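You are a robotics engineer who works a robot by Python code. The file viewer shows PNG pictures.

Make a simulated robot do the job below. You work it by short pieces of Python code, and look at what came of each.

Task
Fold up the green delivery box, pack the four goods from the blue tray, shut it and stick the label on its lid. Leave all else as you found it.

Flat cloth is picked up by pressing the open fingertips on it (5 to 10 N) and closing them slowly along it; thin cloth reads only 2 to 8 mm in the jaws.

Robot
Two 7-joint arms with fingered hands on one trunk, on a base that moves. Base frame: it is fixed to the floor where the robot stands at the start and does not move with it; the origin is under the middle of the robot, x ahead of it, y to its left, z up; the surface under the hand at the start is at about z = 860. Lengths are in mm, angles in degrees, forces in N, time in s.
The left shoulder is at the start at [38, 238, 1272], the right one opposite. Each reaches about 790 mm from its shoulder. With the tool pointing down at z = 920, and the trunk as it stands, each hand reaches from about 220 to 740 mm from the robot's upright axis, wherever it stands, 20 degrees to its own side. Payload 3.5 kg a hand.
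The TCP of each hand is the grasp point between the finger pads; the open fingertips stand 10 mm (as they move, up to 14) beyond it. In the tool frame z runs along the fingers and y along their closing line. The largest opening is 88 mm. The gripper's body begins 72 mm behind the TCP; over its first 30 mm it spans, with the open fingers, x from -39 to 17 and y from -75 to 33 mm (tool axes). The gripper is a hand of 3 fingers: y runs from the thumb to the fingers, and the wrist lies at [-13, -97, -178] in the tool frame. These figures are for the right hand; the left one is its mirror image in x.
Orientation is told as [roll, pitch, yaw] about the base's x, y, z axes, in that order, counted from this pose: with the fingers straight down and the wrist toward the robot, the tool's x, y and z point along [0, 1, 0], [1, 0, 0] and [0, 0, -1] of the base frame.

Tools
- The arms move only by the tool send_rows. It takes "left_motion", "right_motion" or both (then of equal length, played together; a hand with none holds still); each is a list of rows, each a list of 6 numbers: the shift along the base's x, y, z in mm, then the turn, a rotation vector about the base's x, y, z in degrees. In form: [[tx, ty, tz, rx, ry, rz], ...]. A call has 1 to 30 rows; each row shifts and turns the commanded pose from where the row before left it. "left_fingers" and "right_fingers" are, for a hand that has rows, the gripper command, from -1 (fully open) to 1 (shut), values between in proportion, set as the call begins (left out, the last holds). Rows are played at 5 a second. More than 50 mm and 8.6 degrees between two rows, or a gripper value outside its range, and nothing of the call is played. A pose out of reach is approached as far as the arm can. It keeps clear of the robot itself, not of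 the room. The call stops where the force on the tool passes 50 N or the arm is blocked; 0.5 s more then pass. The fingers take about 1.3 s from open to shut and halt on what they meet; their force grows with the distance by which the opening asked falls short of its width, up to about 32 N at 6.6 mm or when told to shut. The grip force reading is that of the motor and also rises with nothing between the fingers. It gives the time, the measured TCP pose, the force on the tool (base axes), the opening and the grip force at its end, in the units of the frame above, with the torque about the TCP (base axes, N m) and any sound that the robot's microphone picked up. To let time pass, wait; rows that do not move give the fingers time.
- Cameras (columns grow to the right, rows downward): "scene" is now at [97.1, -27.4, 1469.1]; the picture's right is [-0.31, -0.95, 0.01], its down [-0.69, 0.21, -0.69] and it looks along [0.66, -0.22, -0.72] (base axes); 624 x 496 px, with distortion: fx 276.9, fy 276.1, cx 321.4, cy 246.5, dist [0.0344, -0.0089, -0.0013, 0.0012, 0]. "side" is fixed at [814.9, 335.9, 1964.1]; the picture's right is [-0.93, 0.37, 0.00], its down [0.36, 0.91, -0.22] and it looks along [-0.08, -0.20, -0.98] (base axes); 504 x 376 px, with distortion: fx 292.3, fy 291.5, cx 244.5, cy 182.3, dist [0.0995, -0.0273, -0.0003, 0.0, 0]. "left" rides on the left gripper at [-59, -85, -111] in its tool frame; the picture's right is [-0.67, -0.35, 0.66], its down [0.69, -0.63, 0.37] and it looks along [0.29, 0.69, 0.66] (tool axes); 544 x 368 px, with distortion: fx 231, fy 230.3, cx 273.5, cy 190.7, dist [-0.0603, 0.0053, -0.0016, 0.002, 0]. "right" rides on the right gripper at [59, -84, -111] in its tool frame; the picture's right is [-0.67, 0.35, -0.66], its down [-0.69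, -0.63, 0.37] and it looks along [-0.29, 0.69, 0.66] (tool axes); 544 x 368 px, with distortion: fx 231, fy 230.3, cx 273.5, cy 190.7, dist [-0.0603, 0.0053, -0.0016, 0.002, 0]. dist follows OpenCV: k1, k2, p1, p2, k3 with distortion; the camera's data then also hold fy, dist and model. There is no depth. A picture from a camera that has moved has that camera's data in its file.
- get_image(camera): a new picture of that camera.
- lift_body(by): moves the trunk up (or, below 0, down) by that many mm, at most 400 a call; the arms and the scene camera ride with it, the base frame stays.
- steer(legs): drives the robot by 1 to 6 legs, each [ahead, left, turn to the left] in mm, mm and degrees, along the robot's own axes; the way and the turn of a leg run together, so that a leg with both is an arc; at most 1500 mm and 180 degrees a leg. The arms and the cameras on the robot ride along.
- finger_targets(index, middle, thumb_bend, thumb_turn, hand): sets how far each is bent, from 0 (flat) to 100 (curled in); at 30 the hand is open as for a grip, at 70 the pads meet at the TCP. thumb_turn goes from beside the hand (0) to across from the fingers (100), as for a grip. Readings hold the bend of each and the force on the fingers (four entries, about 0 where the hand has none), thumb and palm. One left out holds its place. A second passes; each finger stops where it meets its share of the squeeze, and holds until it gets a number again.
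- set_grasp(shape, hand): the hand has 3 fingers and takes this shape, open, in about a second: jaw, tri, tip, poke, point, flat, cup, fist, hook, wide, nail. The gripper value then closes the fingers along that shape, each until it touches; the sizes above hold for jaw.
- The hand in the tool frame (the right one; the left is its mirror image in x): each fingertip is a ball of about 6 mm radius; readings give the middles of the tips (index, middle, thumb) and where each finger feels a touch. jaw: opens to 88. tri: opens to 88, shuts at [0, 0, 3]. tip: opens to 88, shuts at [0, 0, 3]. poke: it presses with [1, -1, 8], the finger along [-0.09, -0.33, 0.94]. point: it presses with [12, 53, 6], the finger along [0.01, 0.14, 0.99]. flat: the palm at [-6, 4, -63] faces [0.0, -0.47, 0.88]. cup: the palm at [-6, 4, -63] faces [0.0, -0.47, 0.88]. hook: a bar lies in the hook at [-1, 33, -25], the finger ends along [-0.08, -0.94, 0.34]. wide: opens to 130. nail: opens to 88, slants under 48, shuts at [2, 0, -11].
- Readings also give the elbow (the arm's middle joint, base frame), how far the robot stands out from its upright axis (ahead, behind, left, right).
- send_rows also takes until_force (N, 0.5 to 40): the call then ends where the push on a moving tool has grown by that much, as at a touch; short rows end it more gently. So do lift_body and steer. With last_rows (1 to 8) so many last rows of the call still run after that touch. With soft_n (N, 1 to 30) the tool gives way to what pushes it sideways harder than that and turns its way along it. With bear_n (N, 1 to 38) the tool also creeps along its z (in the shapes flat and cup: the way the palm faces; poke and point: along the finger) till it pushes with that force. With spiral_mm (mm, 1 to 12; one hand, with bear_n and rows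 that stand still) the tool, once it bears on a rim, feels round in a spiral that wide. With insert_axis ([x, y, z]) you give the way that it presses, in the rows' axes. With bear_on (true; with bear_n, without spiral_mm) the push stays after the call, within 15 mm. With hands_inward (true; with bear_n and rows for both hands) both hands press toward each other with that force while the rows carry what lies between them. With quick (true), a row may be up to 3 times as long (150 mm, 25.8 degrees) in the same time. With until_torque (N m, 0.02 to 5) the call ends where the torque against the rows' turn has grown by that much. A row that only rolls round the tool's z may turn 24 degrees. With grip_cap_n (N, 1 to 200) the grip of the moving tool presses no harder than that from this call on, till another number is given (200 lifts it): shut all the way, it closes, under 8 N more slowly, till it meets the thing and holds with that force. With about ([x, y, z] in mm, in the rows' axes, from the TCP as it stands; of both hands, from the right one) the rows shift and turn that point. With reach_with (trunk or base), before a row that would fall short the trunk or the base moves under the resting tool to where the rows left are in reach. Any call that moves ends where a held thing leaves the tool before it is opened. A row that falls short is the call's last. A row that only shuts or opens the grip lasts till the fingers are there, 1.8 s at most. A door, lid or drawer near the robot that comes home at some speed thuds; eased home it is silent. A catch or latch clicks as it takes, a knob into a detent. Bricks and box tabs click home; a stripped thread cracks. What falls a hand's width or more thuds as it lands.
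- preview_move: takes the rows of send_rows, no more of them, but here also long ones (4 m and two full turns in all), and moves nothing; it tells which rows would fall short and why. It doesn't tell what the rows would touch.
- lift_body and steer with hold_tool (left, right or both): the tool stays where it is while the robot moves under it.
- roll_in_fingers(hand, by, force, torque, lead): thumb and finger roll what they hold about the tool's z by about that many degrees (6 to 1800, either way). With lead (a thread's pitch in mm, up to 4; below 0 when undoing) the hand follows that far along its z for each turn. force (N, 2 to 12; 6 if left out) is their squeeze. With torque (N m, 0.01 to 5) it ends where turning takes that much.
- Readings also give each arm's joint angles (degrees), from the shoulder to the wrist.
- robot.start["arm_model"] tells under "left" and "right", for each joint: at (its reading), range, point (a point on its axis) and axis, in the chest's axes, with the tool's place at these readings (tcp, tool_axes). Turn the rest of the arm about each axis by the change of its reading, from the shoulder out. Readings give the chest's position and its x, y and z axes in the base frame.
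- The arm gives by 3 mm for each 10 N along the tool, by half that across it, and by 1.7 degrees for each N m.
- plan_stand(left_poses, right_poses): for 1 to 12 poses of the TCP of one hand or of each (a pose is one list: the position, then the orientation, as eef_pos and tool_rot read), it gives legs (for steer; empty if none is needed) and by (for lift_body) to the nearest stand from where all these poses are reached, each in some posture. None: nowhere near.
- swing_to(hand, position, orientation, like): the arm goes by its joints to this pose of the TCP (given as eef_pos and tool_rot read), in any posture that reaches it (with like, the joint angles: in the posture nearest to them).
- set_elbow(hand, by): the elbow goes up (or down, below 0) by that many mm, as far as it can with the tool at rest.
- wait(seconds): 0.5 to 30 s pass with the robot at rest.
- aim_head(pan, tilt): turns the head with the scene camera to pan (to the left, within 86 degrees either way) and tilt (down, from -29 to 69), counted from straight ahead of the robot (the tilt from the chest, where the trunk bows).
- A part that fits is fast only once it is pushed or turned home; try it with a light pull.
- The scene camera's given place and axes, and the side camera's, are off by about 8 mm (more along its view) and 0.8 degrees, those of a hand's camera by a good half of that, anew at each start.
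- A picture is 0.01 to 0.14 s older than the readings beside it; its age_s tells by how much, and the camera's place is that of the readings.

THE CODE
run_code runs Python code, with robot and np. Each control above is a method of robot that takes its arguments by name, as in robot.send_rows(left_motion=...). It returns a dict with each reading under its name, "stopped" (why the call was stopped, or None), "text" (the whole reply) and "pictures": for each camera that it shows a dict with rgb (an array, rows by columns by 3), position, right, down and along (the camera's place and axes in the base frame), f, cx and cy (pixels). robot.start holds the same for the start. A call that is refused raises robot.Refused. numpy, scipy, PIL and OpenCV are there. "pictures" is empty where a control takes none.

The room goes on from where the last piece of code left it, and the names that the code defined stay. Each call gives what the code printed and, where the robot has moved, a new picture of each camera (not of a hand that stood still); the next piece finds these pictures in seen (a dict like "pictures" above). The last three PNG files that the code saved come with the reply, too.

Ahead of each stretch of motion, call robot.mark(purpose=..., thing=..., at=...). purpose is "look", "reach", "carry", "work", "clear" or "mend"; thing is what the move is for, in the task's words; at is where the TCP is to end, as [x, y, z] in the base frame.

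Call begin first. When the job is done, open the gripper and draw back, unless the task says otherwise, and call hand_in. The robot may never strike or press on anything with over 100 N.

Request:
begin()

```text
The code runs in /workdir/runs/start0.
clock: 0.0
left_eef_pos: [554.9, 99.8, 1051.7]
left_tool_rot: [-0.1, 0.1, 0.0]
left_ft_force: [-0.4, 0.1, 0.3]
left_torque: [0.03, 0.02, 0.0]
left_gripper_width: 87.4
left_gripper_force: 0.0
left_shape: jaw
left_bend: [30.0, 30.0, 30.0, 97.0]
left_finger forces: [0.1, 0.0, 0.0, 0.0, 0.0, 0.1]
left_fingertips: [[-4.5, 49.1, 1.8], [8.7, 49.5, 2.7], [0.0, -50.0, 0.8]]
left_joint angles: [55.2, 28.7, -37.6, 95.1, 64.9, -111.4, 86.8]
left_elbow: [290.0, 321.3, 1134.5]
right_eef_pos: [373.2, -231.4, 1033.6]
right_tool_rot: [-0.1, 0.0, 0.0]
right_ft_force: [0.1, -0.2, 0.9]
right_torque: [0.01, -0.01, 0.01]
right_gripper_width: 87.6
right_gripper_force: 0.1
right_shape: jaw
right_bend: [30.0, 30.0, 30.0, 97.0]
right_finger forces: [0.0, 0.0, 0.0, 0.0, 0.0, 0.0]
right_fingertips: [[4.5, 48.9, 2.4], [-8.3, 50.2, 3.3], [0.0, -50.2, 0.7]]
right_joint angles: [14.6, -5.2, 7.8, 140.5, 59.9, -152.4, 56.6]
right_elbow: [113.6, -210.4, 974.7]
trunk travel left (down, up): [-340.0, 115.0]
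robot x, y, heading: [-0.6, -1.3, 0.0]
stands out: [619.0, 230.0, 397.0, 302.0]
chest position: [-16.4, 0.4, 1264.7]
chest axes: [[0.9993, 0.0, -0.0387], [0.0, 1.0, 0.0], [0.0387, 0.0, 0.9993]]
head pan, tilt: [-17.9, 43.9]
at 0 s; pictures: scene, right, left, side
```

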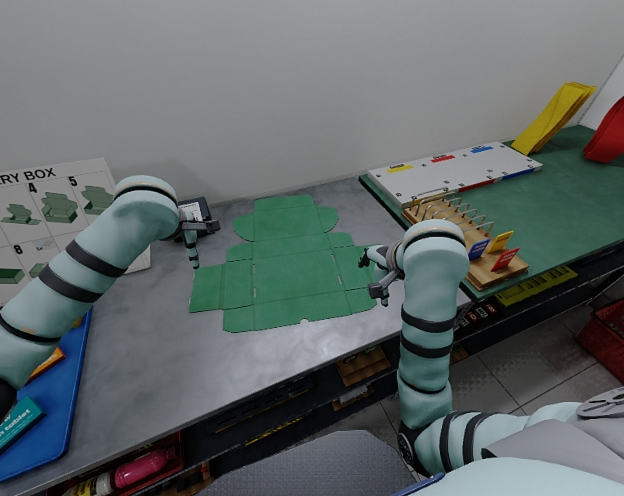

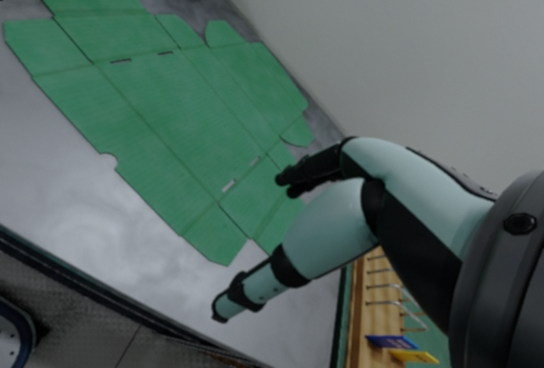

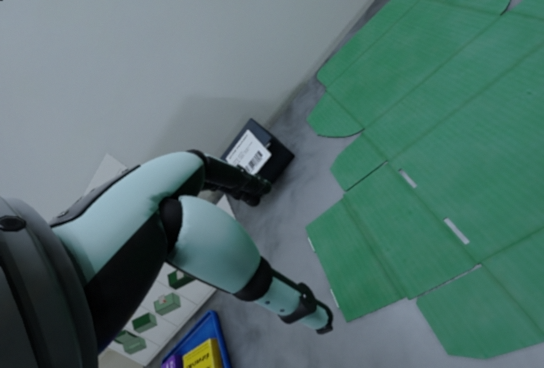

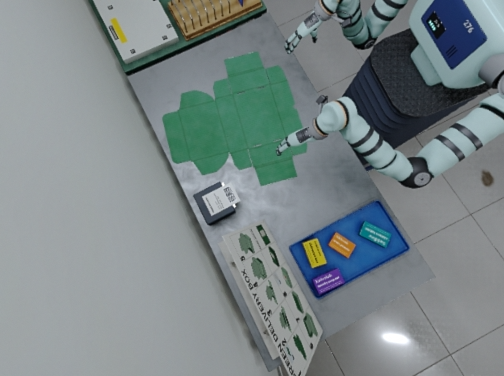

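```python
import cv2, os
from PIL import Image
print(robot.start.keys())
for k,v in robot.start['pictures'].items():
    print(k,{a:b for a,b in v.items() if a!='rgb'})
print(robot.start['arm_model'])
def sv(img,name,scale=3,crop=None):
    if crop is not None:
        x0,y0,x1,y1=crop; img=img[y0:y1,x0:x1]
    im=cv2.resize(np.ascontiguousarray(img),None,fx=scale,fy=scale,interpolation=cv2.INTER_CUBIC)
    Image.fromarray(im).save(name)
P=robot.start['pictures']
sv(P['scene']['rgb'],'a.png',2.5)
sv(P['side']['rgb'],'b.png',3)
sv(P['side']['rgb'],'c.png',6,(190,170,420,376))
print(os.getcwd())
```

```text
dict_keys(['stopped', 'text', 'clock', 'left_eef_pos', 'left_tool_rot', 'left_ft_force', 'left_torque', 'left_gripper_width', 'left_gripper_force', 'left_shape', 'left_bend', 'left_finger forces', 'left_fingertips', 'left_joint angles', 'left_elbow', 'right_eef_pos', 'right_tool_rot', 'right_ft_force', 'right_torque', 'right_gripper_width', 'right_gripper_force', 'right_shape', 'right_bend', 'right_finger forces', 'right_fingertips', 'right_joint angles', 'right_elbow', 'trunk travel left (down, up)', 'robot x, y, heading', 'stands out', 'chest position', 'chest axes', 'head pan, tilt', 'pictures', 'arm_model'])
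scene {'position': array([  97.1,  -27.4, 1469.1]), 'right': array([-0.3065, -0.9518,  0.0119]), 'down': array([-0.6878,  0.2128, -0.694 ]), 'along': array([ 0.658 , -0.2209, -0.7199]), 'f': 276.9, 'cx': 321.4, 'cy': 246.5, 'fy': 276.1, 'dist': array([ 0.0344, -0.0089, -0.0013,  0.0012,  0.    ]), 'model': 'radial', 'age_s': 0.022}
right {'position': array([ 289.4, -173.8, 1144.5]), 'right': array([ 0.3479, -0.67  ,  0.6557]), 'down': array([-0.6307, -0.6847, -0.3651]), 'along': array([ 0.6936, -0.2866, -0.6609]), 'f': 231.0, 'cx': 273.5, 'cy': 190.7, 'fy': 230.3, 'dist': array([-0.0603,  0.0053, -0.0016,  0.002 ,  0.    ]), 'model': 'radial', 'age_s': 0.031}
left {'position': array([ 470.8,   39.4, 1163.1]), 'right': array([-0.3494, -0.6699, -0.655 ]), 'down': array([-0.6307,  0.6853, -0.3643]), 'along': array([ 0.6929,  0.2858, -0.662 ]), 'f': 231.0, 'cx': 273.5, 'cy': 190.7, 'fy': 230.3, 'dist': array([-0.0603,  0.0053, -0.0016,  0.002 ,  0.    ]), 'model': 'radial', 'age_s': 0.029}
side {'position': array([ 814.9,  335.9, 1964.1]), 'right': array([-0.9285,  0.3714,  0.    ]), 'down': array([ 0.3626,  0.9065, -0.2162]), 'along': array([-0.0803, -0.2007, -0.9764]), 'f': 292.3, 'cx': 244.5, 'cy': 182.3, 'fy': 291.5, 'dist': array([ 0.0995, -0.0273, -0.0003,  0.    ,  0.    ]), 'model': 'radial', 'age_s': 0.07}
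{'left': {'at': [55.23, 28.73, -37.58, 95.14, 64.86, -111.43, 86.79], 'range': [[-66.0, 170.0], [-23.0, 147.0], [-147.0, 147.0], [2.0, 144.0], [-164.0, 164.0], [-164.0, 164.0], [-172.0, 172.0]], 'point': [[37.2, 173.0, 1.1], [53.6, 237.8, 9.3], [126.4, 270.0, -33.4], [312.2, 323.7, -122.1], [380.4, 261.4, -96.2], [473.1, 111.4, -14.4], [507.9, 111.4, -57.0]], 'axis': [[0.0006, -0.9553, -0.2956], [0.5687, -0.2428, 0.7859], [-0.8058, -0.3563, 0.473], [-0.2159, -0.567, -0.7949], [-0.4769, 0.7716, -0.4208], [-0.9859, -0.0486, -0.1603], [-0.6332, -0.0001, 0.774]], 'slides': [False, False, False, False, False, False, False], 'tcp': [577.0, 98.7, -188.3], 'tool_axes': [[-0.0001, 1.0, 0.0001], [0.9992, 0.0001, 0.0399], [0.0399, 0.0001, -0.9992]]}, 'right': {'at': [14.61, -5.19, 7.83, 140.53, 59.9, -152.43, 56.56], 'range': [[-66.0, 170.0], [-23.0, 147.0], [-147.0, 147.0], [2.0, 144.0], [-164.0, 164.0], [-164.0, 164.0], [-172.0, 172.0]], 'point': [[37.2, -173.1, 1.1], [42.3, -240.3, 1.7], [63.5, -231.3, -85.6], [141.2, -212.1, -282.8], [207.0, -222.2, -213.7], [291.7, -244.7, -40.2], [326.6, -244.7, -82.8]], 'axis': [[-0.0006, -0.9553, 0.2955], [-0.9672, -0.0745, -0.243], [0.2353, 0.0994, -0.9668], [-0.0364, -0.9932, -0.1109], [0.4358, -0.1157, 0.8926], [0.8759, -0.4773, 0.0709], [0.6335, -0.0003, -0.7738]], 'slides': [False, False, False, False, False, False, False], 'tcp': [395.7, -232.1, -214.0], 'tool_axes': [[0.0002, 1.0, -0.0003], [0.9992, -0.0002, 0.0402], [0.0402, -0.0003, -0.9992]]}}
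/workdir/runs/start0
at 0 s; pictures: a.png, b.png, c.png
```

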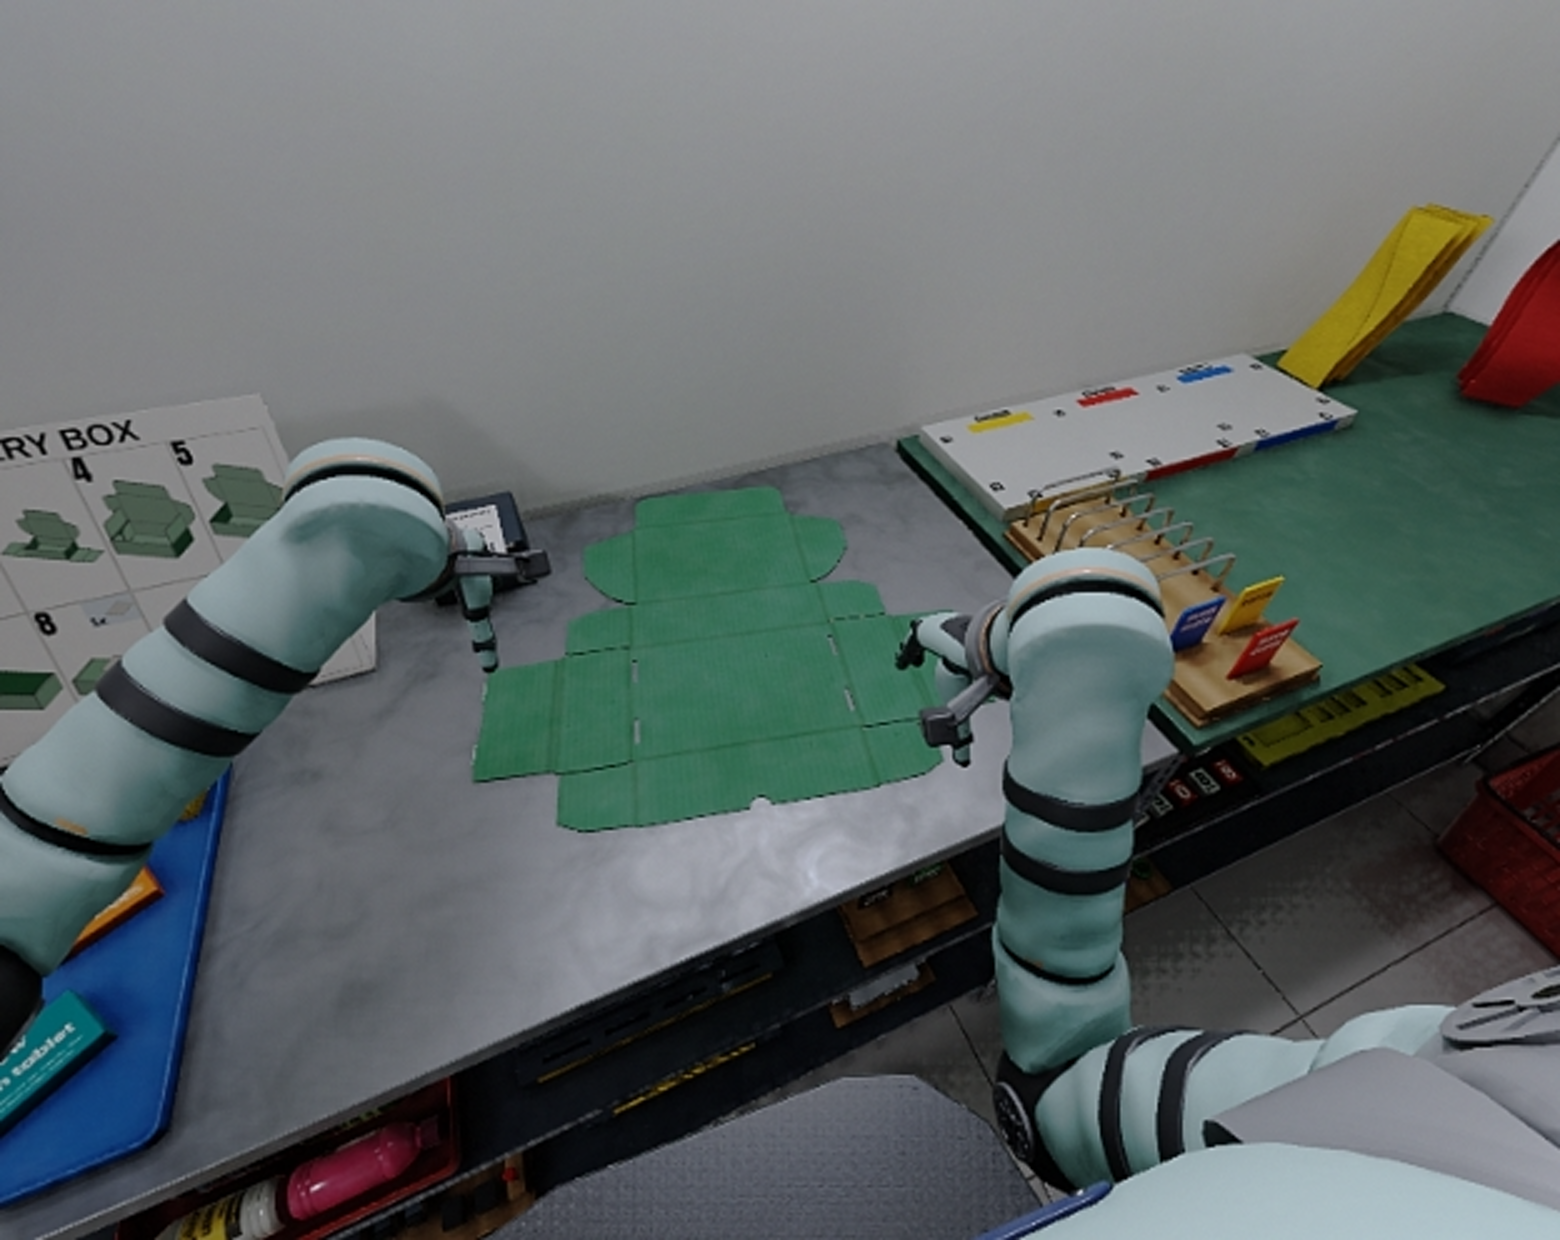

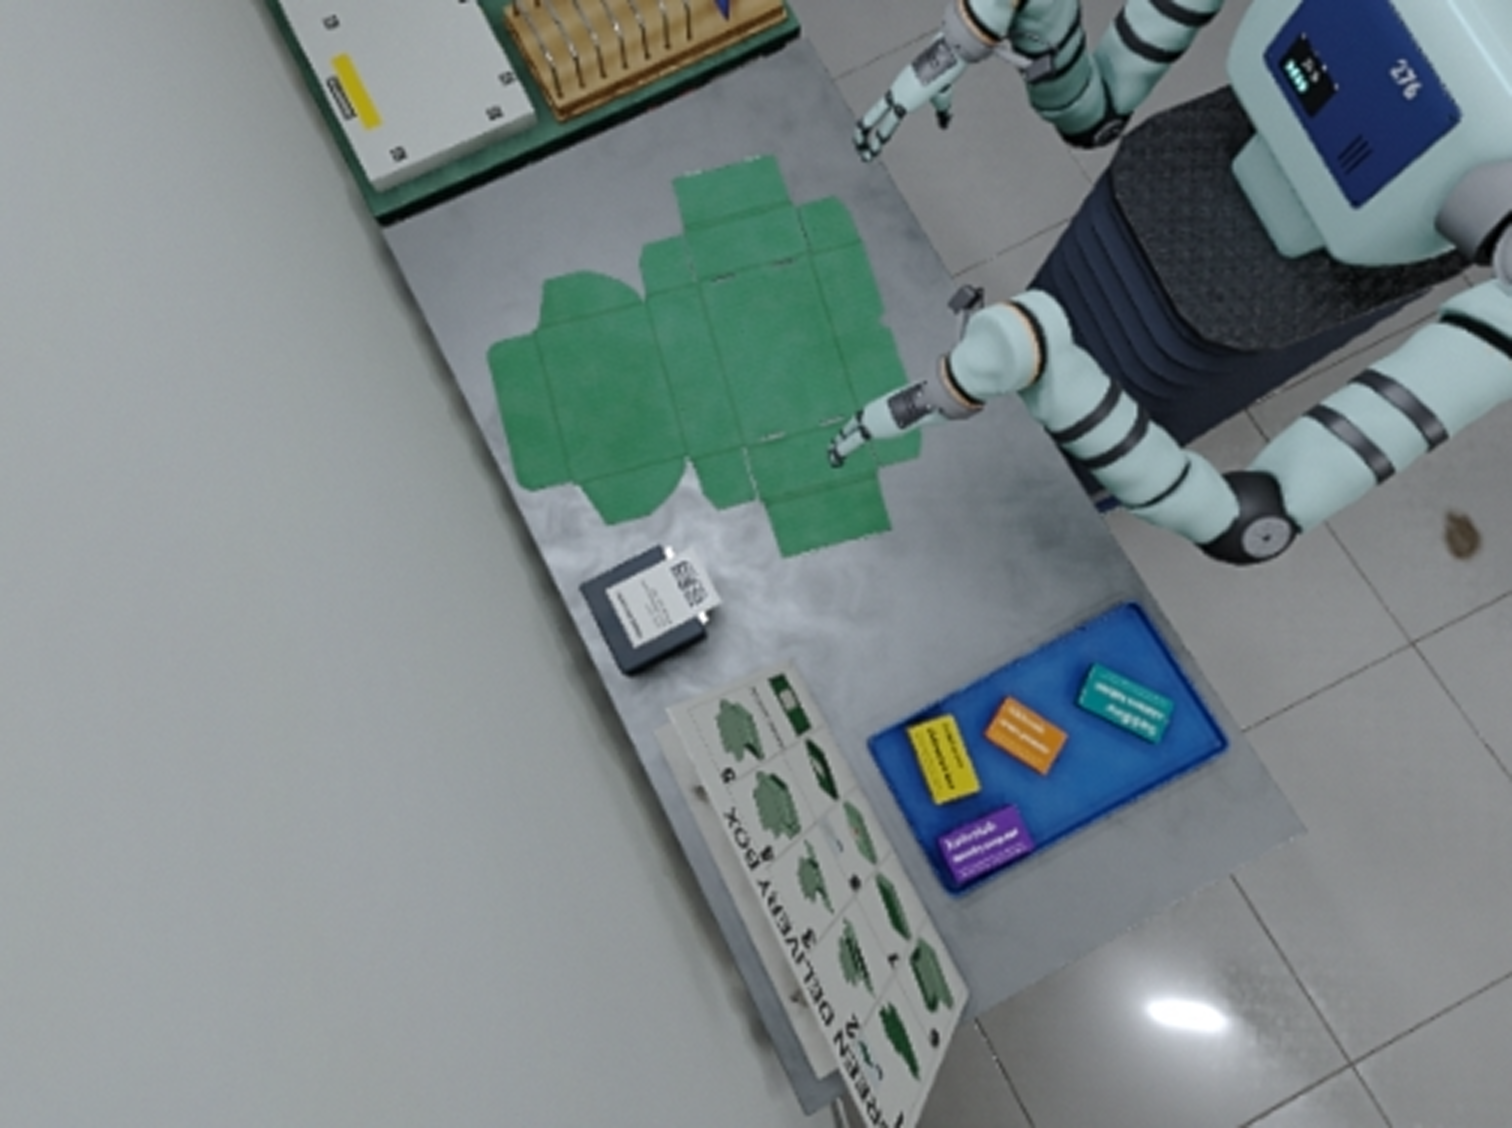

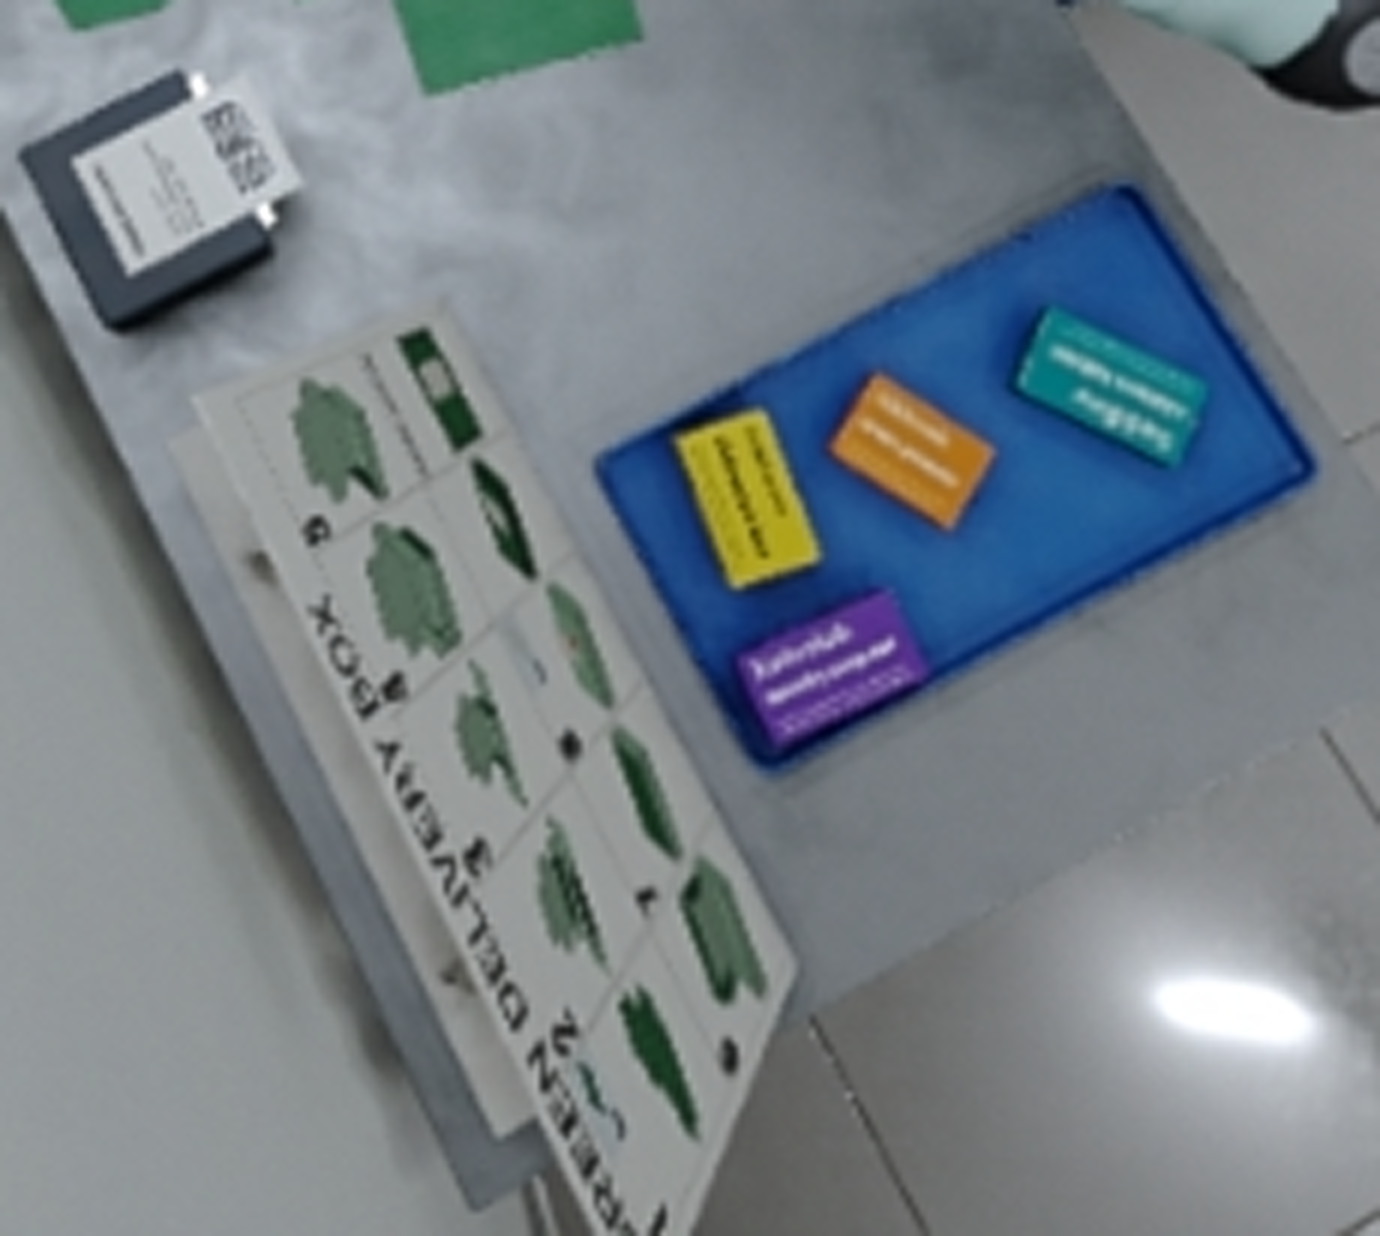

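```python
def camK(c):
    return np.array([[c['f'],0,c['cx']],[0,c.get('fy',c['f']),c['cy']],[0,0,1.]]), np.array(c.get('dist',np.zeros(5)),float)
def camR(c):
    R=np.array([c['right'],c['down'],c['along']],float)
    u,s,vt=np.linalg.svd(R); return u@vt
def proj(c,pts):
    pts=np.asarray(pts,float).reshape(-1,3)
    K,d=camK(c); q=(pts-np.array(c['position']))@camR(c).T
    x=q[:,0]/q[:,2]; y=q[:,1]/q[:,2]; r2=x*x+y*y
    k=1+d[0]*r2+d[1]*r2**2+d[4]*r2**3
    xd=x*k+2*d[2]*x*y+d[3]*(r2+2*x*x); yd=y*k+d[2]*(r2+2*y*y)+2*d[3]*x*y
    uv=np.stack([K[0,0]*xd+K[0,2],K[1,1]*yd+K[1,2]],1)
    uv[(q[:,2]<=0)|(r2>3.0)]=-1e4
    return uv
def ray(c,u,v):
    K,d=camK(c)
    p=cv2.undistortPointsIter(np.array([[[u,v]]],float),K,d,None,None,(3,100,1e-9))[0,0]
    r=camR(c).T@np.array([p[0],p[1],1.]); return r/np.linalg.norm(r)
def onz(c,u,v,z):
    r=ray(c,u,v); p=np.array(c['position']); return p+r*(z-p[2])/r[2]
def tri(obs):
    A=np.zeros((3,3)); b=np.zeros(3)
    for c,u,v in obs:
        r=ray(c,u,v); M=np.eye(3)-np.outer(r,r); A+=M; b+=M@np.array(c['position'])
    X=np.linalg.solve(A,b)
    return X,[np.linalg.norm(np.cross(ray(c,u,v),X-np.array(c['position']))) for c,u,v in obs]
def ortho(c,z,xr,yr,s=2.0,grid=50,name=None):
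    # up = +x, left = +y
    H=int((xr[1]-xr[0])*s); W=int((yr[1]-yr[0])*s)
    xs=xr[1]-(np.arange(H)+.5)/s; ys=yr[1]-(np.arange(W)+.5)/s
    X,Y=np.meshgrid(xs,ys,indexing='ij')
    uv=proj(c,np.stack([X.ravel(),Y.ravel(),np.full(X.size,z)],1)).astype(np.float32)
    im=cv2.remap(np.ascontiguousarray(c['rgb']),uv[:,0].reshape(H,W),uv[:,1].reshape(H,W),cv2.INTER_CUBIC)
    if grid:
        for x in range(int(np.ceil(xr[0]/grid))*grid,int(xr[1])+1,grid):
            r=int((xr[1]-x)*s); cv2.putText(im,str(x),(2,r-2),0,0.45,(255,255,0),1)
            for y in range(int(np.ceil(yr[0]/grid))*grid,int(yr[1])+1,grid):
                cc=int((yr[1]-y)*s); cv2.drawMarker(im,(cc,r),(255,60,60),cv2.MARKER_CROSS,7,1)
        for y in range(int(np.ceil(yr[0]/grid))*grid,int(yr[1])+1,grid):
            cc=int((yr[1]-y)*s); cv2.putText(im,str(y),(cc+2,12),0,0.45,(255,255,0),1)
    if name: Image.fromarray(im).save(name)
    return im
ortho(P['scene'],861,(300,850),(-400,250),2.2,name='a.png')
ortho(P['side'],861,(250,900),(-400,750),1.3,name='b.png')
a=ortho(P['left'],861,(350,850),(-350,250),1.5);b=ortho(P['right'],861,(350,850),(-350,250),1.5)
Image.fromarray(np.hstack([a,b])).save('c.png')
```

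```text
at 0 s; pictures: a.png, b.png, c.png
```

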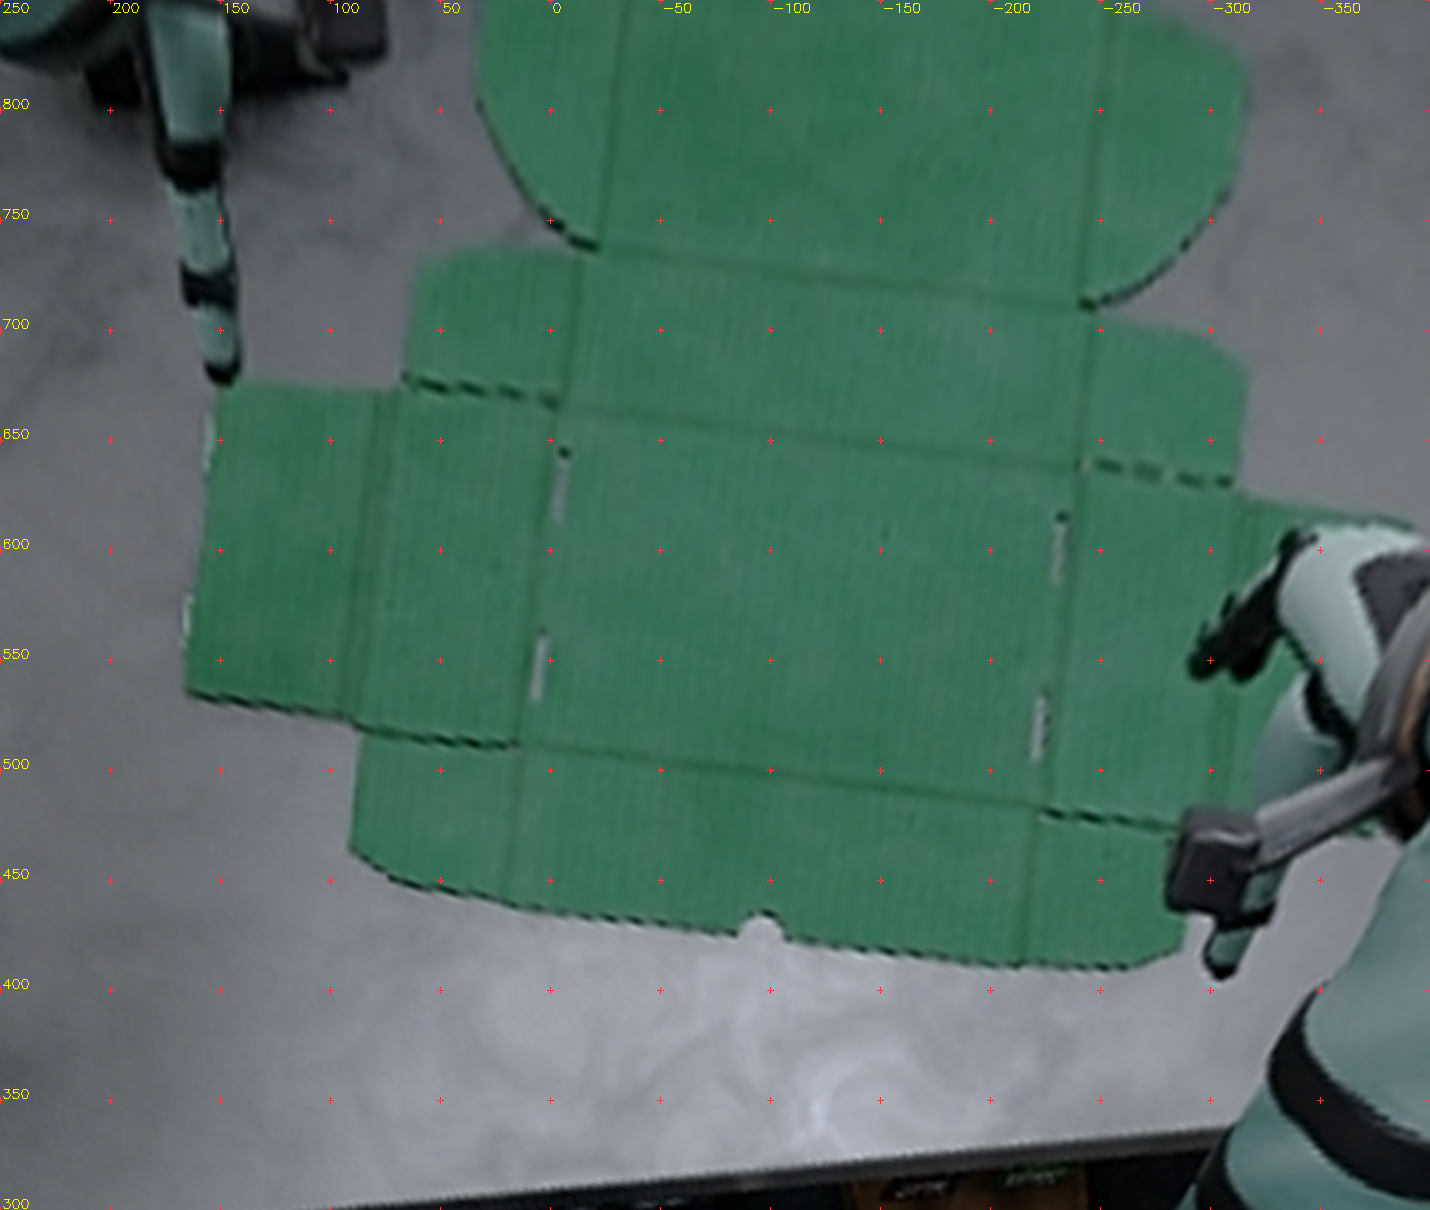

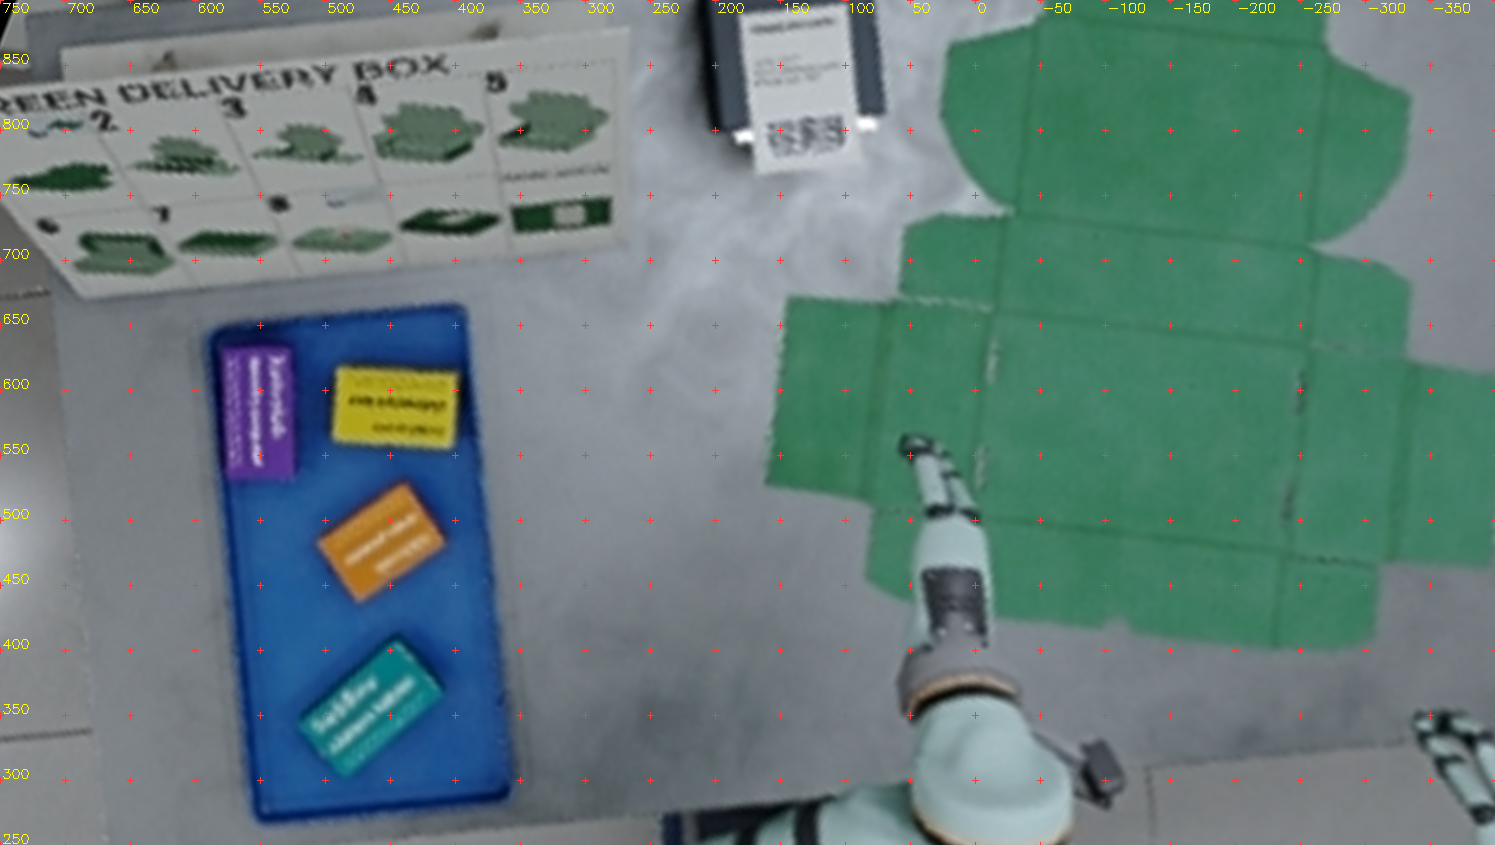

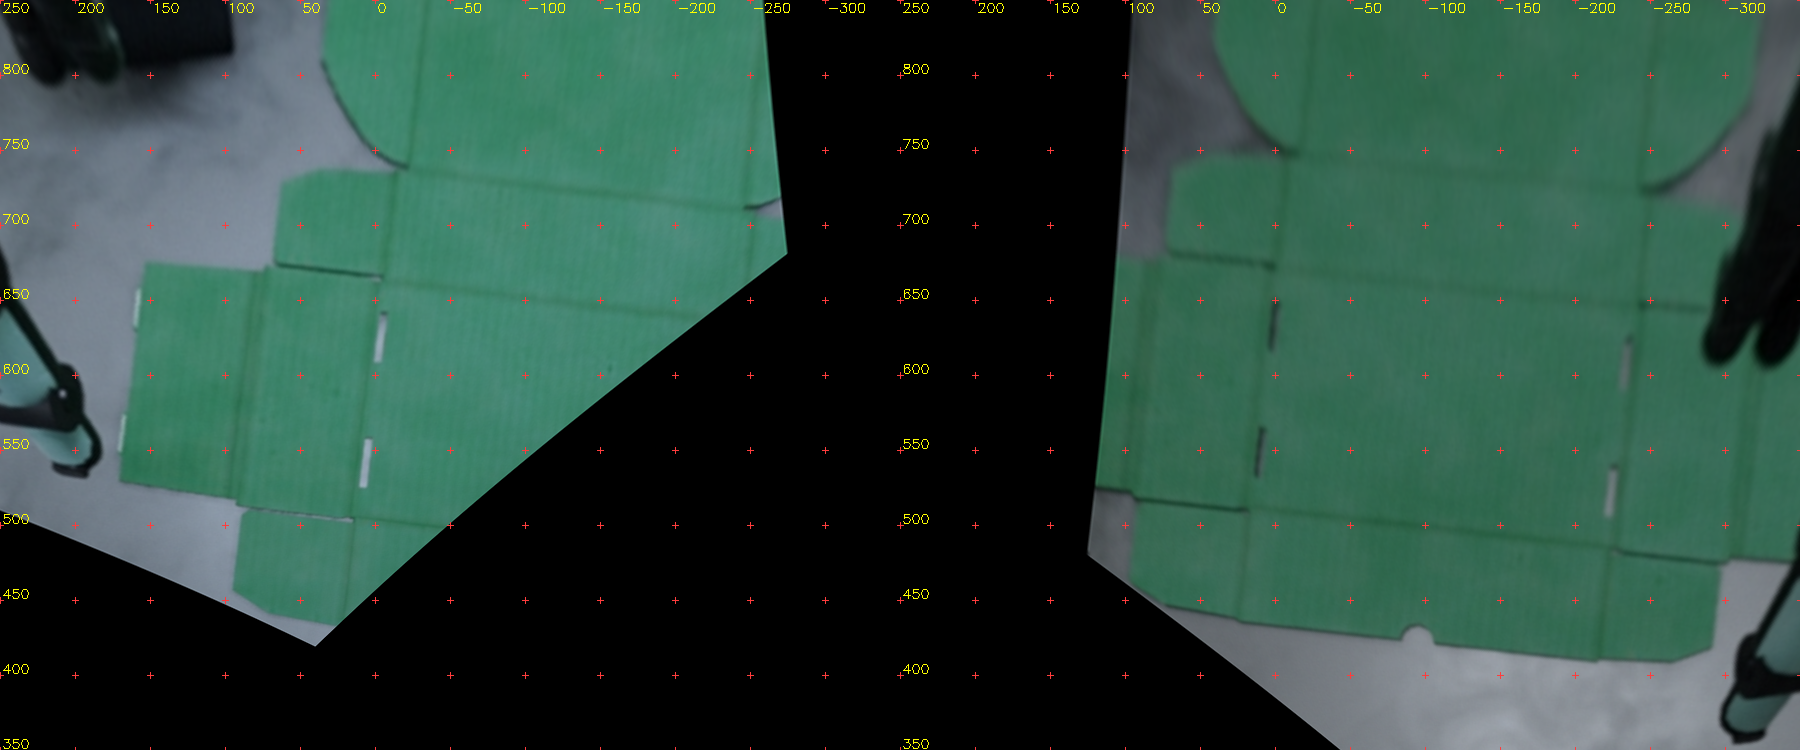

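```python
robot.mark(purpose="look",thing="instruction card of the green delivery box",at=[555,100,1052])
r=robot.aim_head(pan=25,tilt=38)
print(r['text'])
c=robot.get_image(camera='scene')
print(c.keys())
S1=c['pictures']['scene']
sv(S1['rgb'],'a.png',2.5)
```

```text
clock: 1.5
left_eef_pos: [555.2, 100.1, 1052.1]
left_tool_rot: [-0.1, 0.1, 0.0]
left_ft_force: [0.3, -0.1, 0.6]
left_torque: [0.01, 0.01, 0.0]
left_gripper_width: 87.4
left_gripper_force: 0.0
left_shape: jaw
left_bend: [30.0, 30.0, 30.0, 97.0]
left_finger forces: [0.1, 0.0, 0.0, 0.1, 0.1, 0.1]
left_fingertips: [[-4.5, 49.1, 1.8], [8.7, 49.5, 2.7], [0.0, -50.0, 0.8]]
left_joint angles: [55.3, 28.8, -37.5, 95.1, 65.0, -111.5, 86.7]
left_elbow: [290.0, 321.3, 1134.5]
right_eef_pos: [373.2, -231.8, 1033.4]
right_tool_rot: [-0.1, 0.1, 0.0]
right_ft_force: [-0.7, -1.2, 0.1]
right_torque: [-0.01, -0.01, 0.0]
right_gripper_width: 87.6
right_gripper_force: 0.1
right_shape: jaw
right_bend: [30.0, 30.0, 30.0, 97.0]
right_finger forces: [0.0, 0.0, 0.0, 0.0, 0.0, 0.0]
right_fingertips: [[4.5, 48.9, 2.4], [-8.3, 50.2, 3.3], [0.0, -50.2, 0.7]]
right_joint angles: [14.6, -5.2, 7.9, 140.5, 60.0, -152.5, 56.5]
right_elbow: [113.6, -210.4, 974.7]
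trunk travel left (down, up): [-340.0, 115.0]
robot x, y, heading: [-0.6, -1.3, 0.0]
stands out: [620.0, 230.0, 397.0, 302.0]
chest position: [-16.4, 0.4, 1264.7]
chest axes: [[0.9993, 0.0, -0.0387], [0.0, 1.0, 0.0], [0.0387, 0.0, 0.9993]]
head pan, tilt: [25.1, 38.0]
dict_keys(['stopped', 'text', 'taken', 'pictures'])
at 2 s; pictures: scene, side, a.png
```

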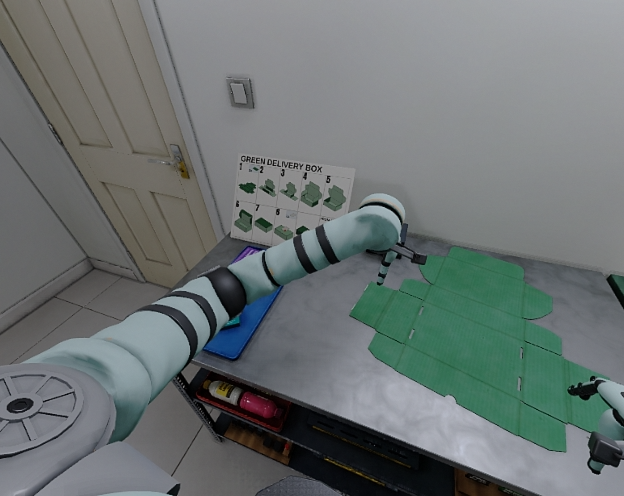

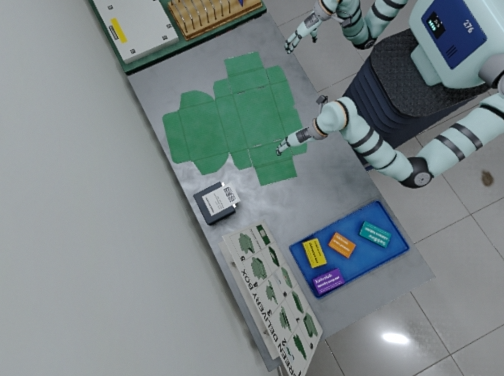

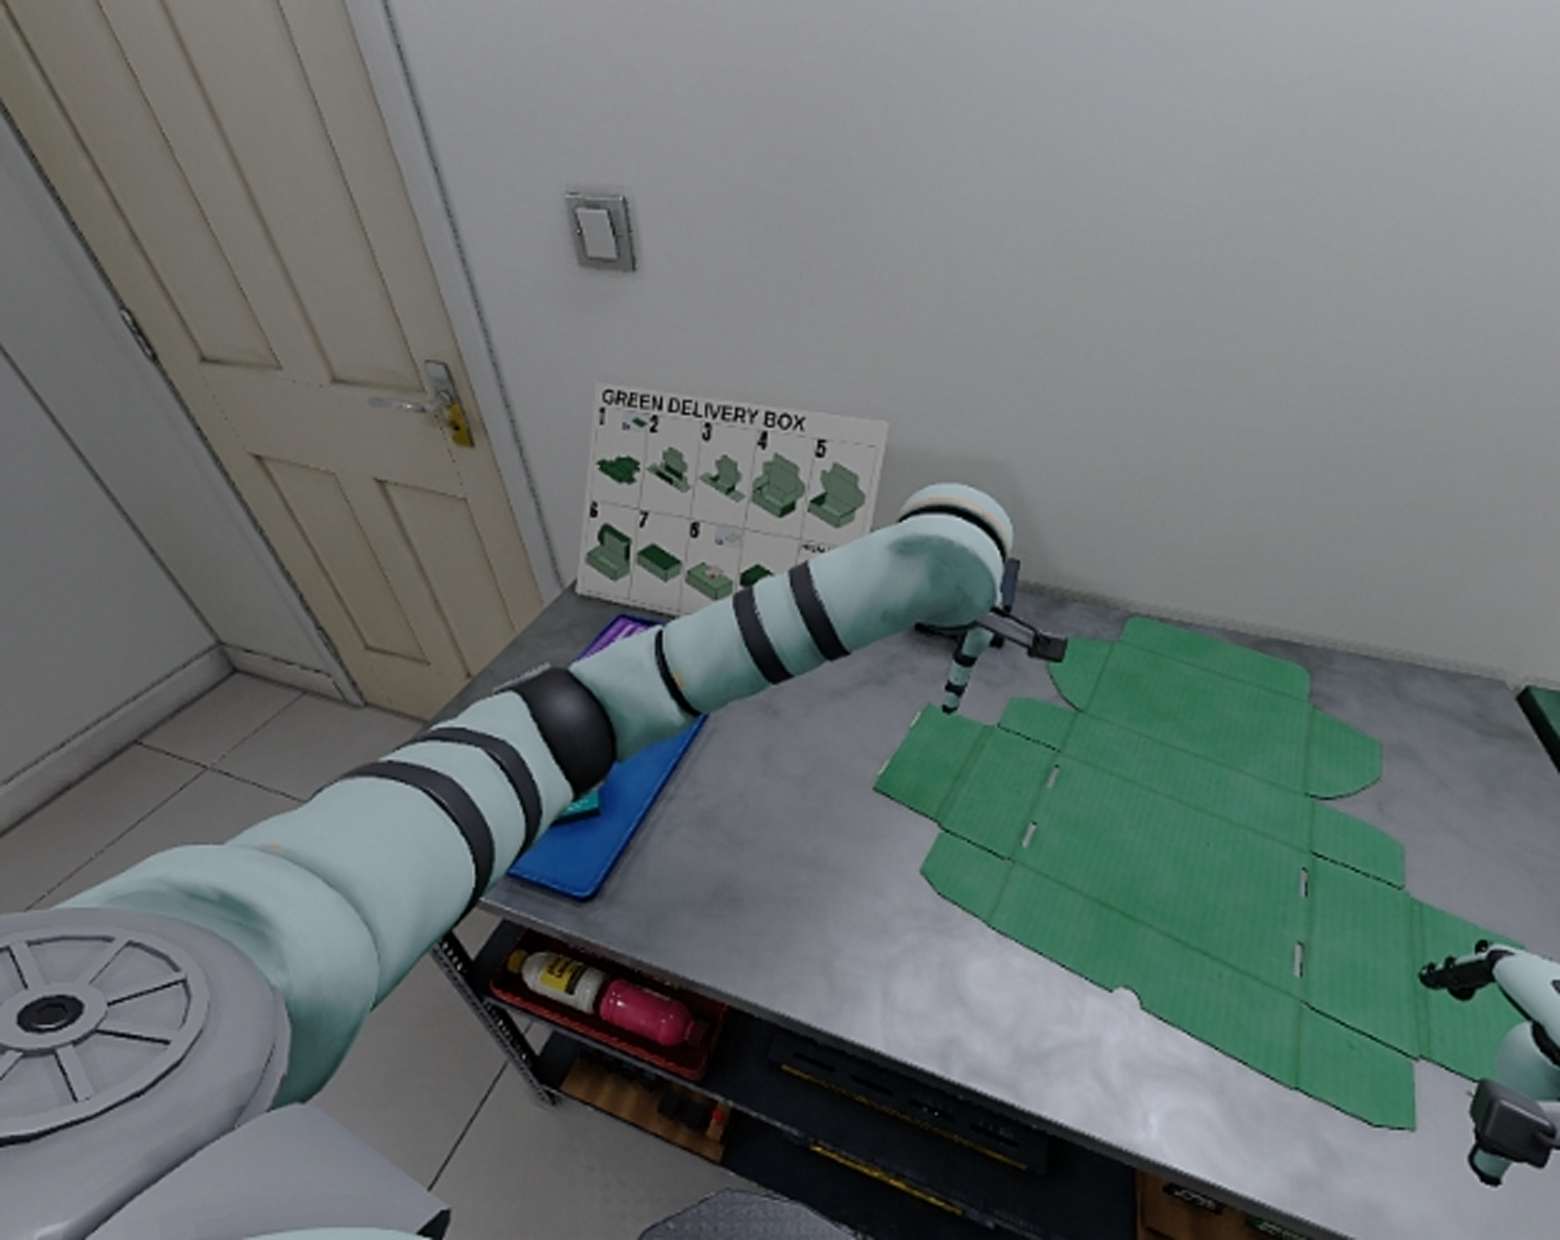

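```python
def avg(cam,n=6):
    cs=[robot.get_image(camera=cam)['pictures'][cam] for i in range(n)]
    c=dict(cs[-1]); c['rgb']=np.clip(np.mean([x['rgb'].astype(float) for x in cs],0),0,255).astype(np.uint8); return c
S1=avg('scene',8); D1=avg('side',8); L1=avg('left',6); R1=avg('right',6)
im=S1['rgb'][148:250,225:360]
im=cv2.resize(im,None,fx=11,fy=11,interpolation=cv2.INTER_LANCZOS4); Image.fromarray(np.clip(im*1.5,0,255).astype(np.uint8)).save('a.png')
sv(P['scene']['rgb'],'b.png',8,(0,150,160,310))
sv(L1['rgb'],'c.png',3)
```

```text
at 2 s; pictures: a.png, b.png, c.png
```

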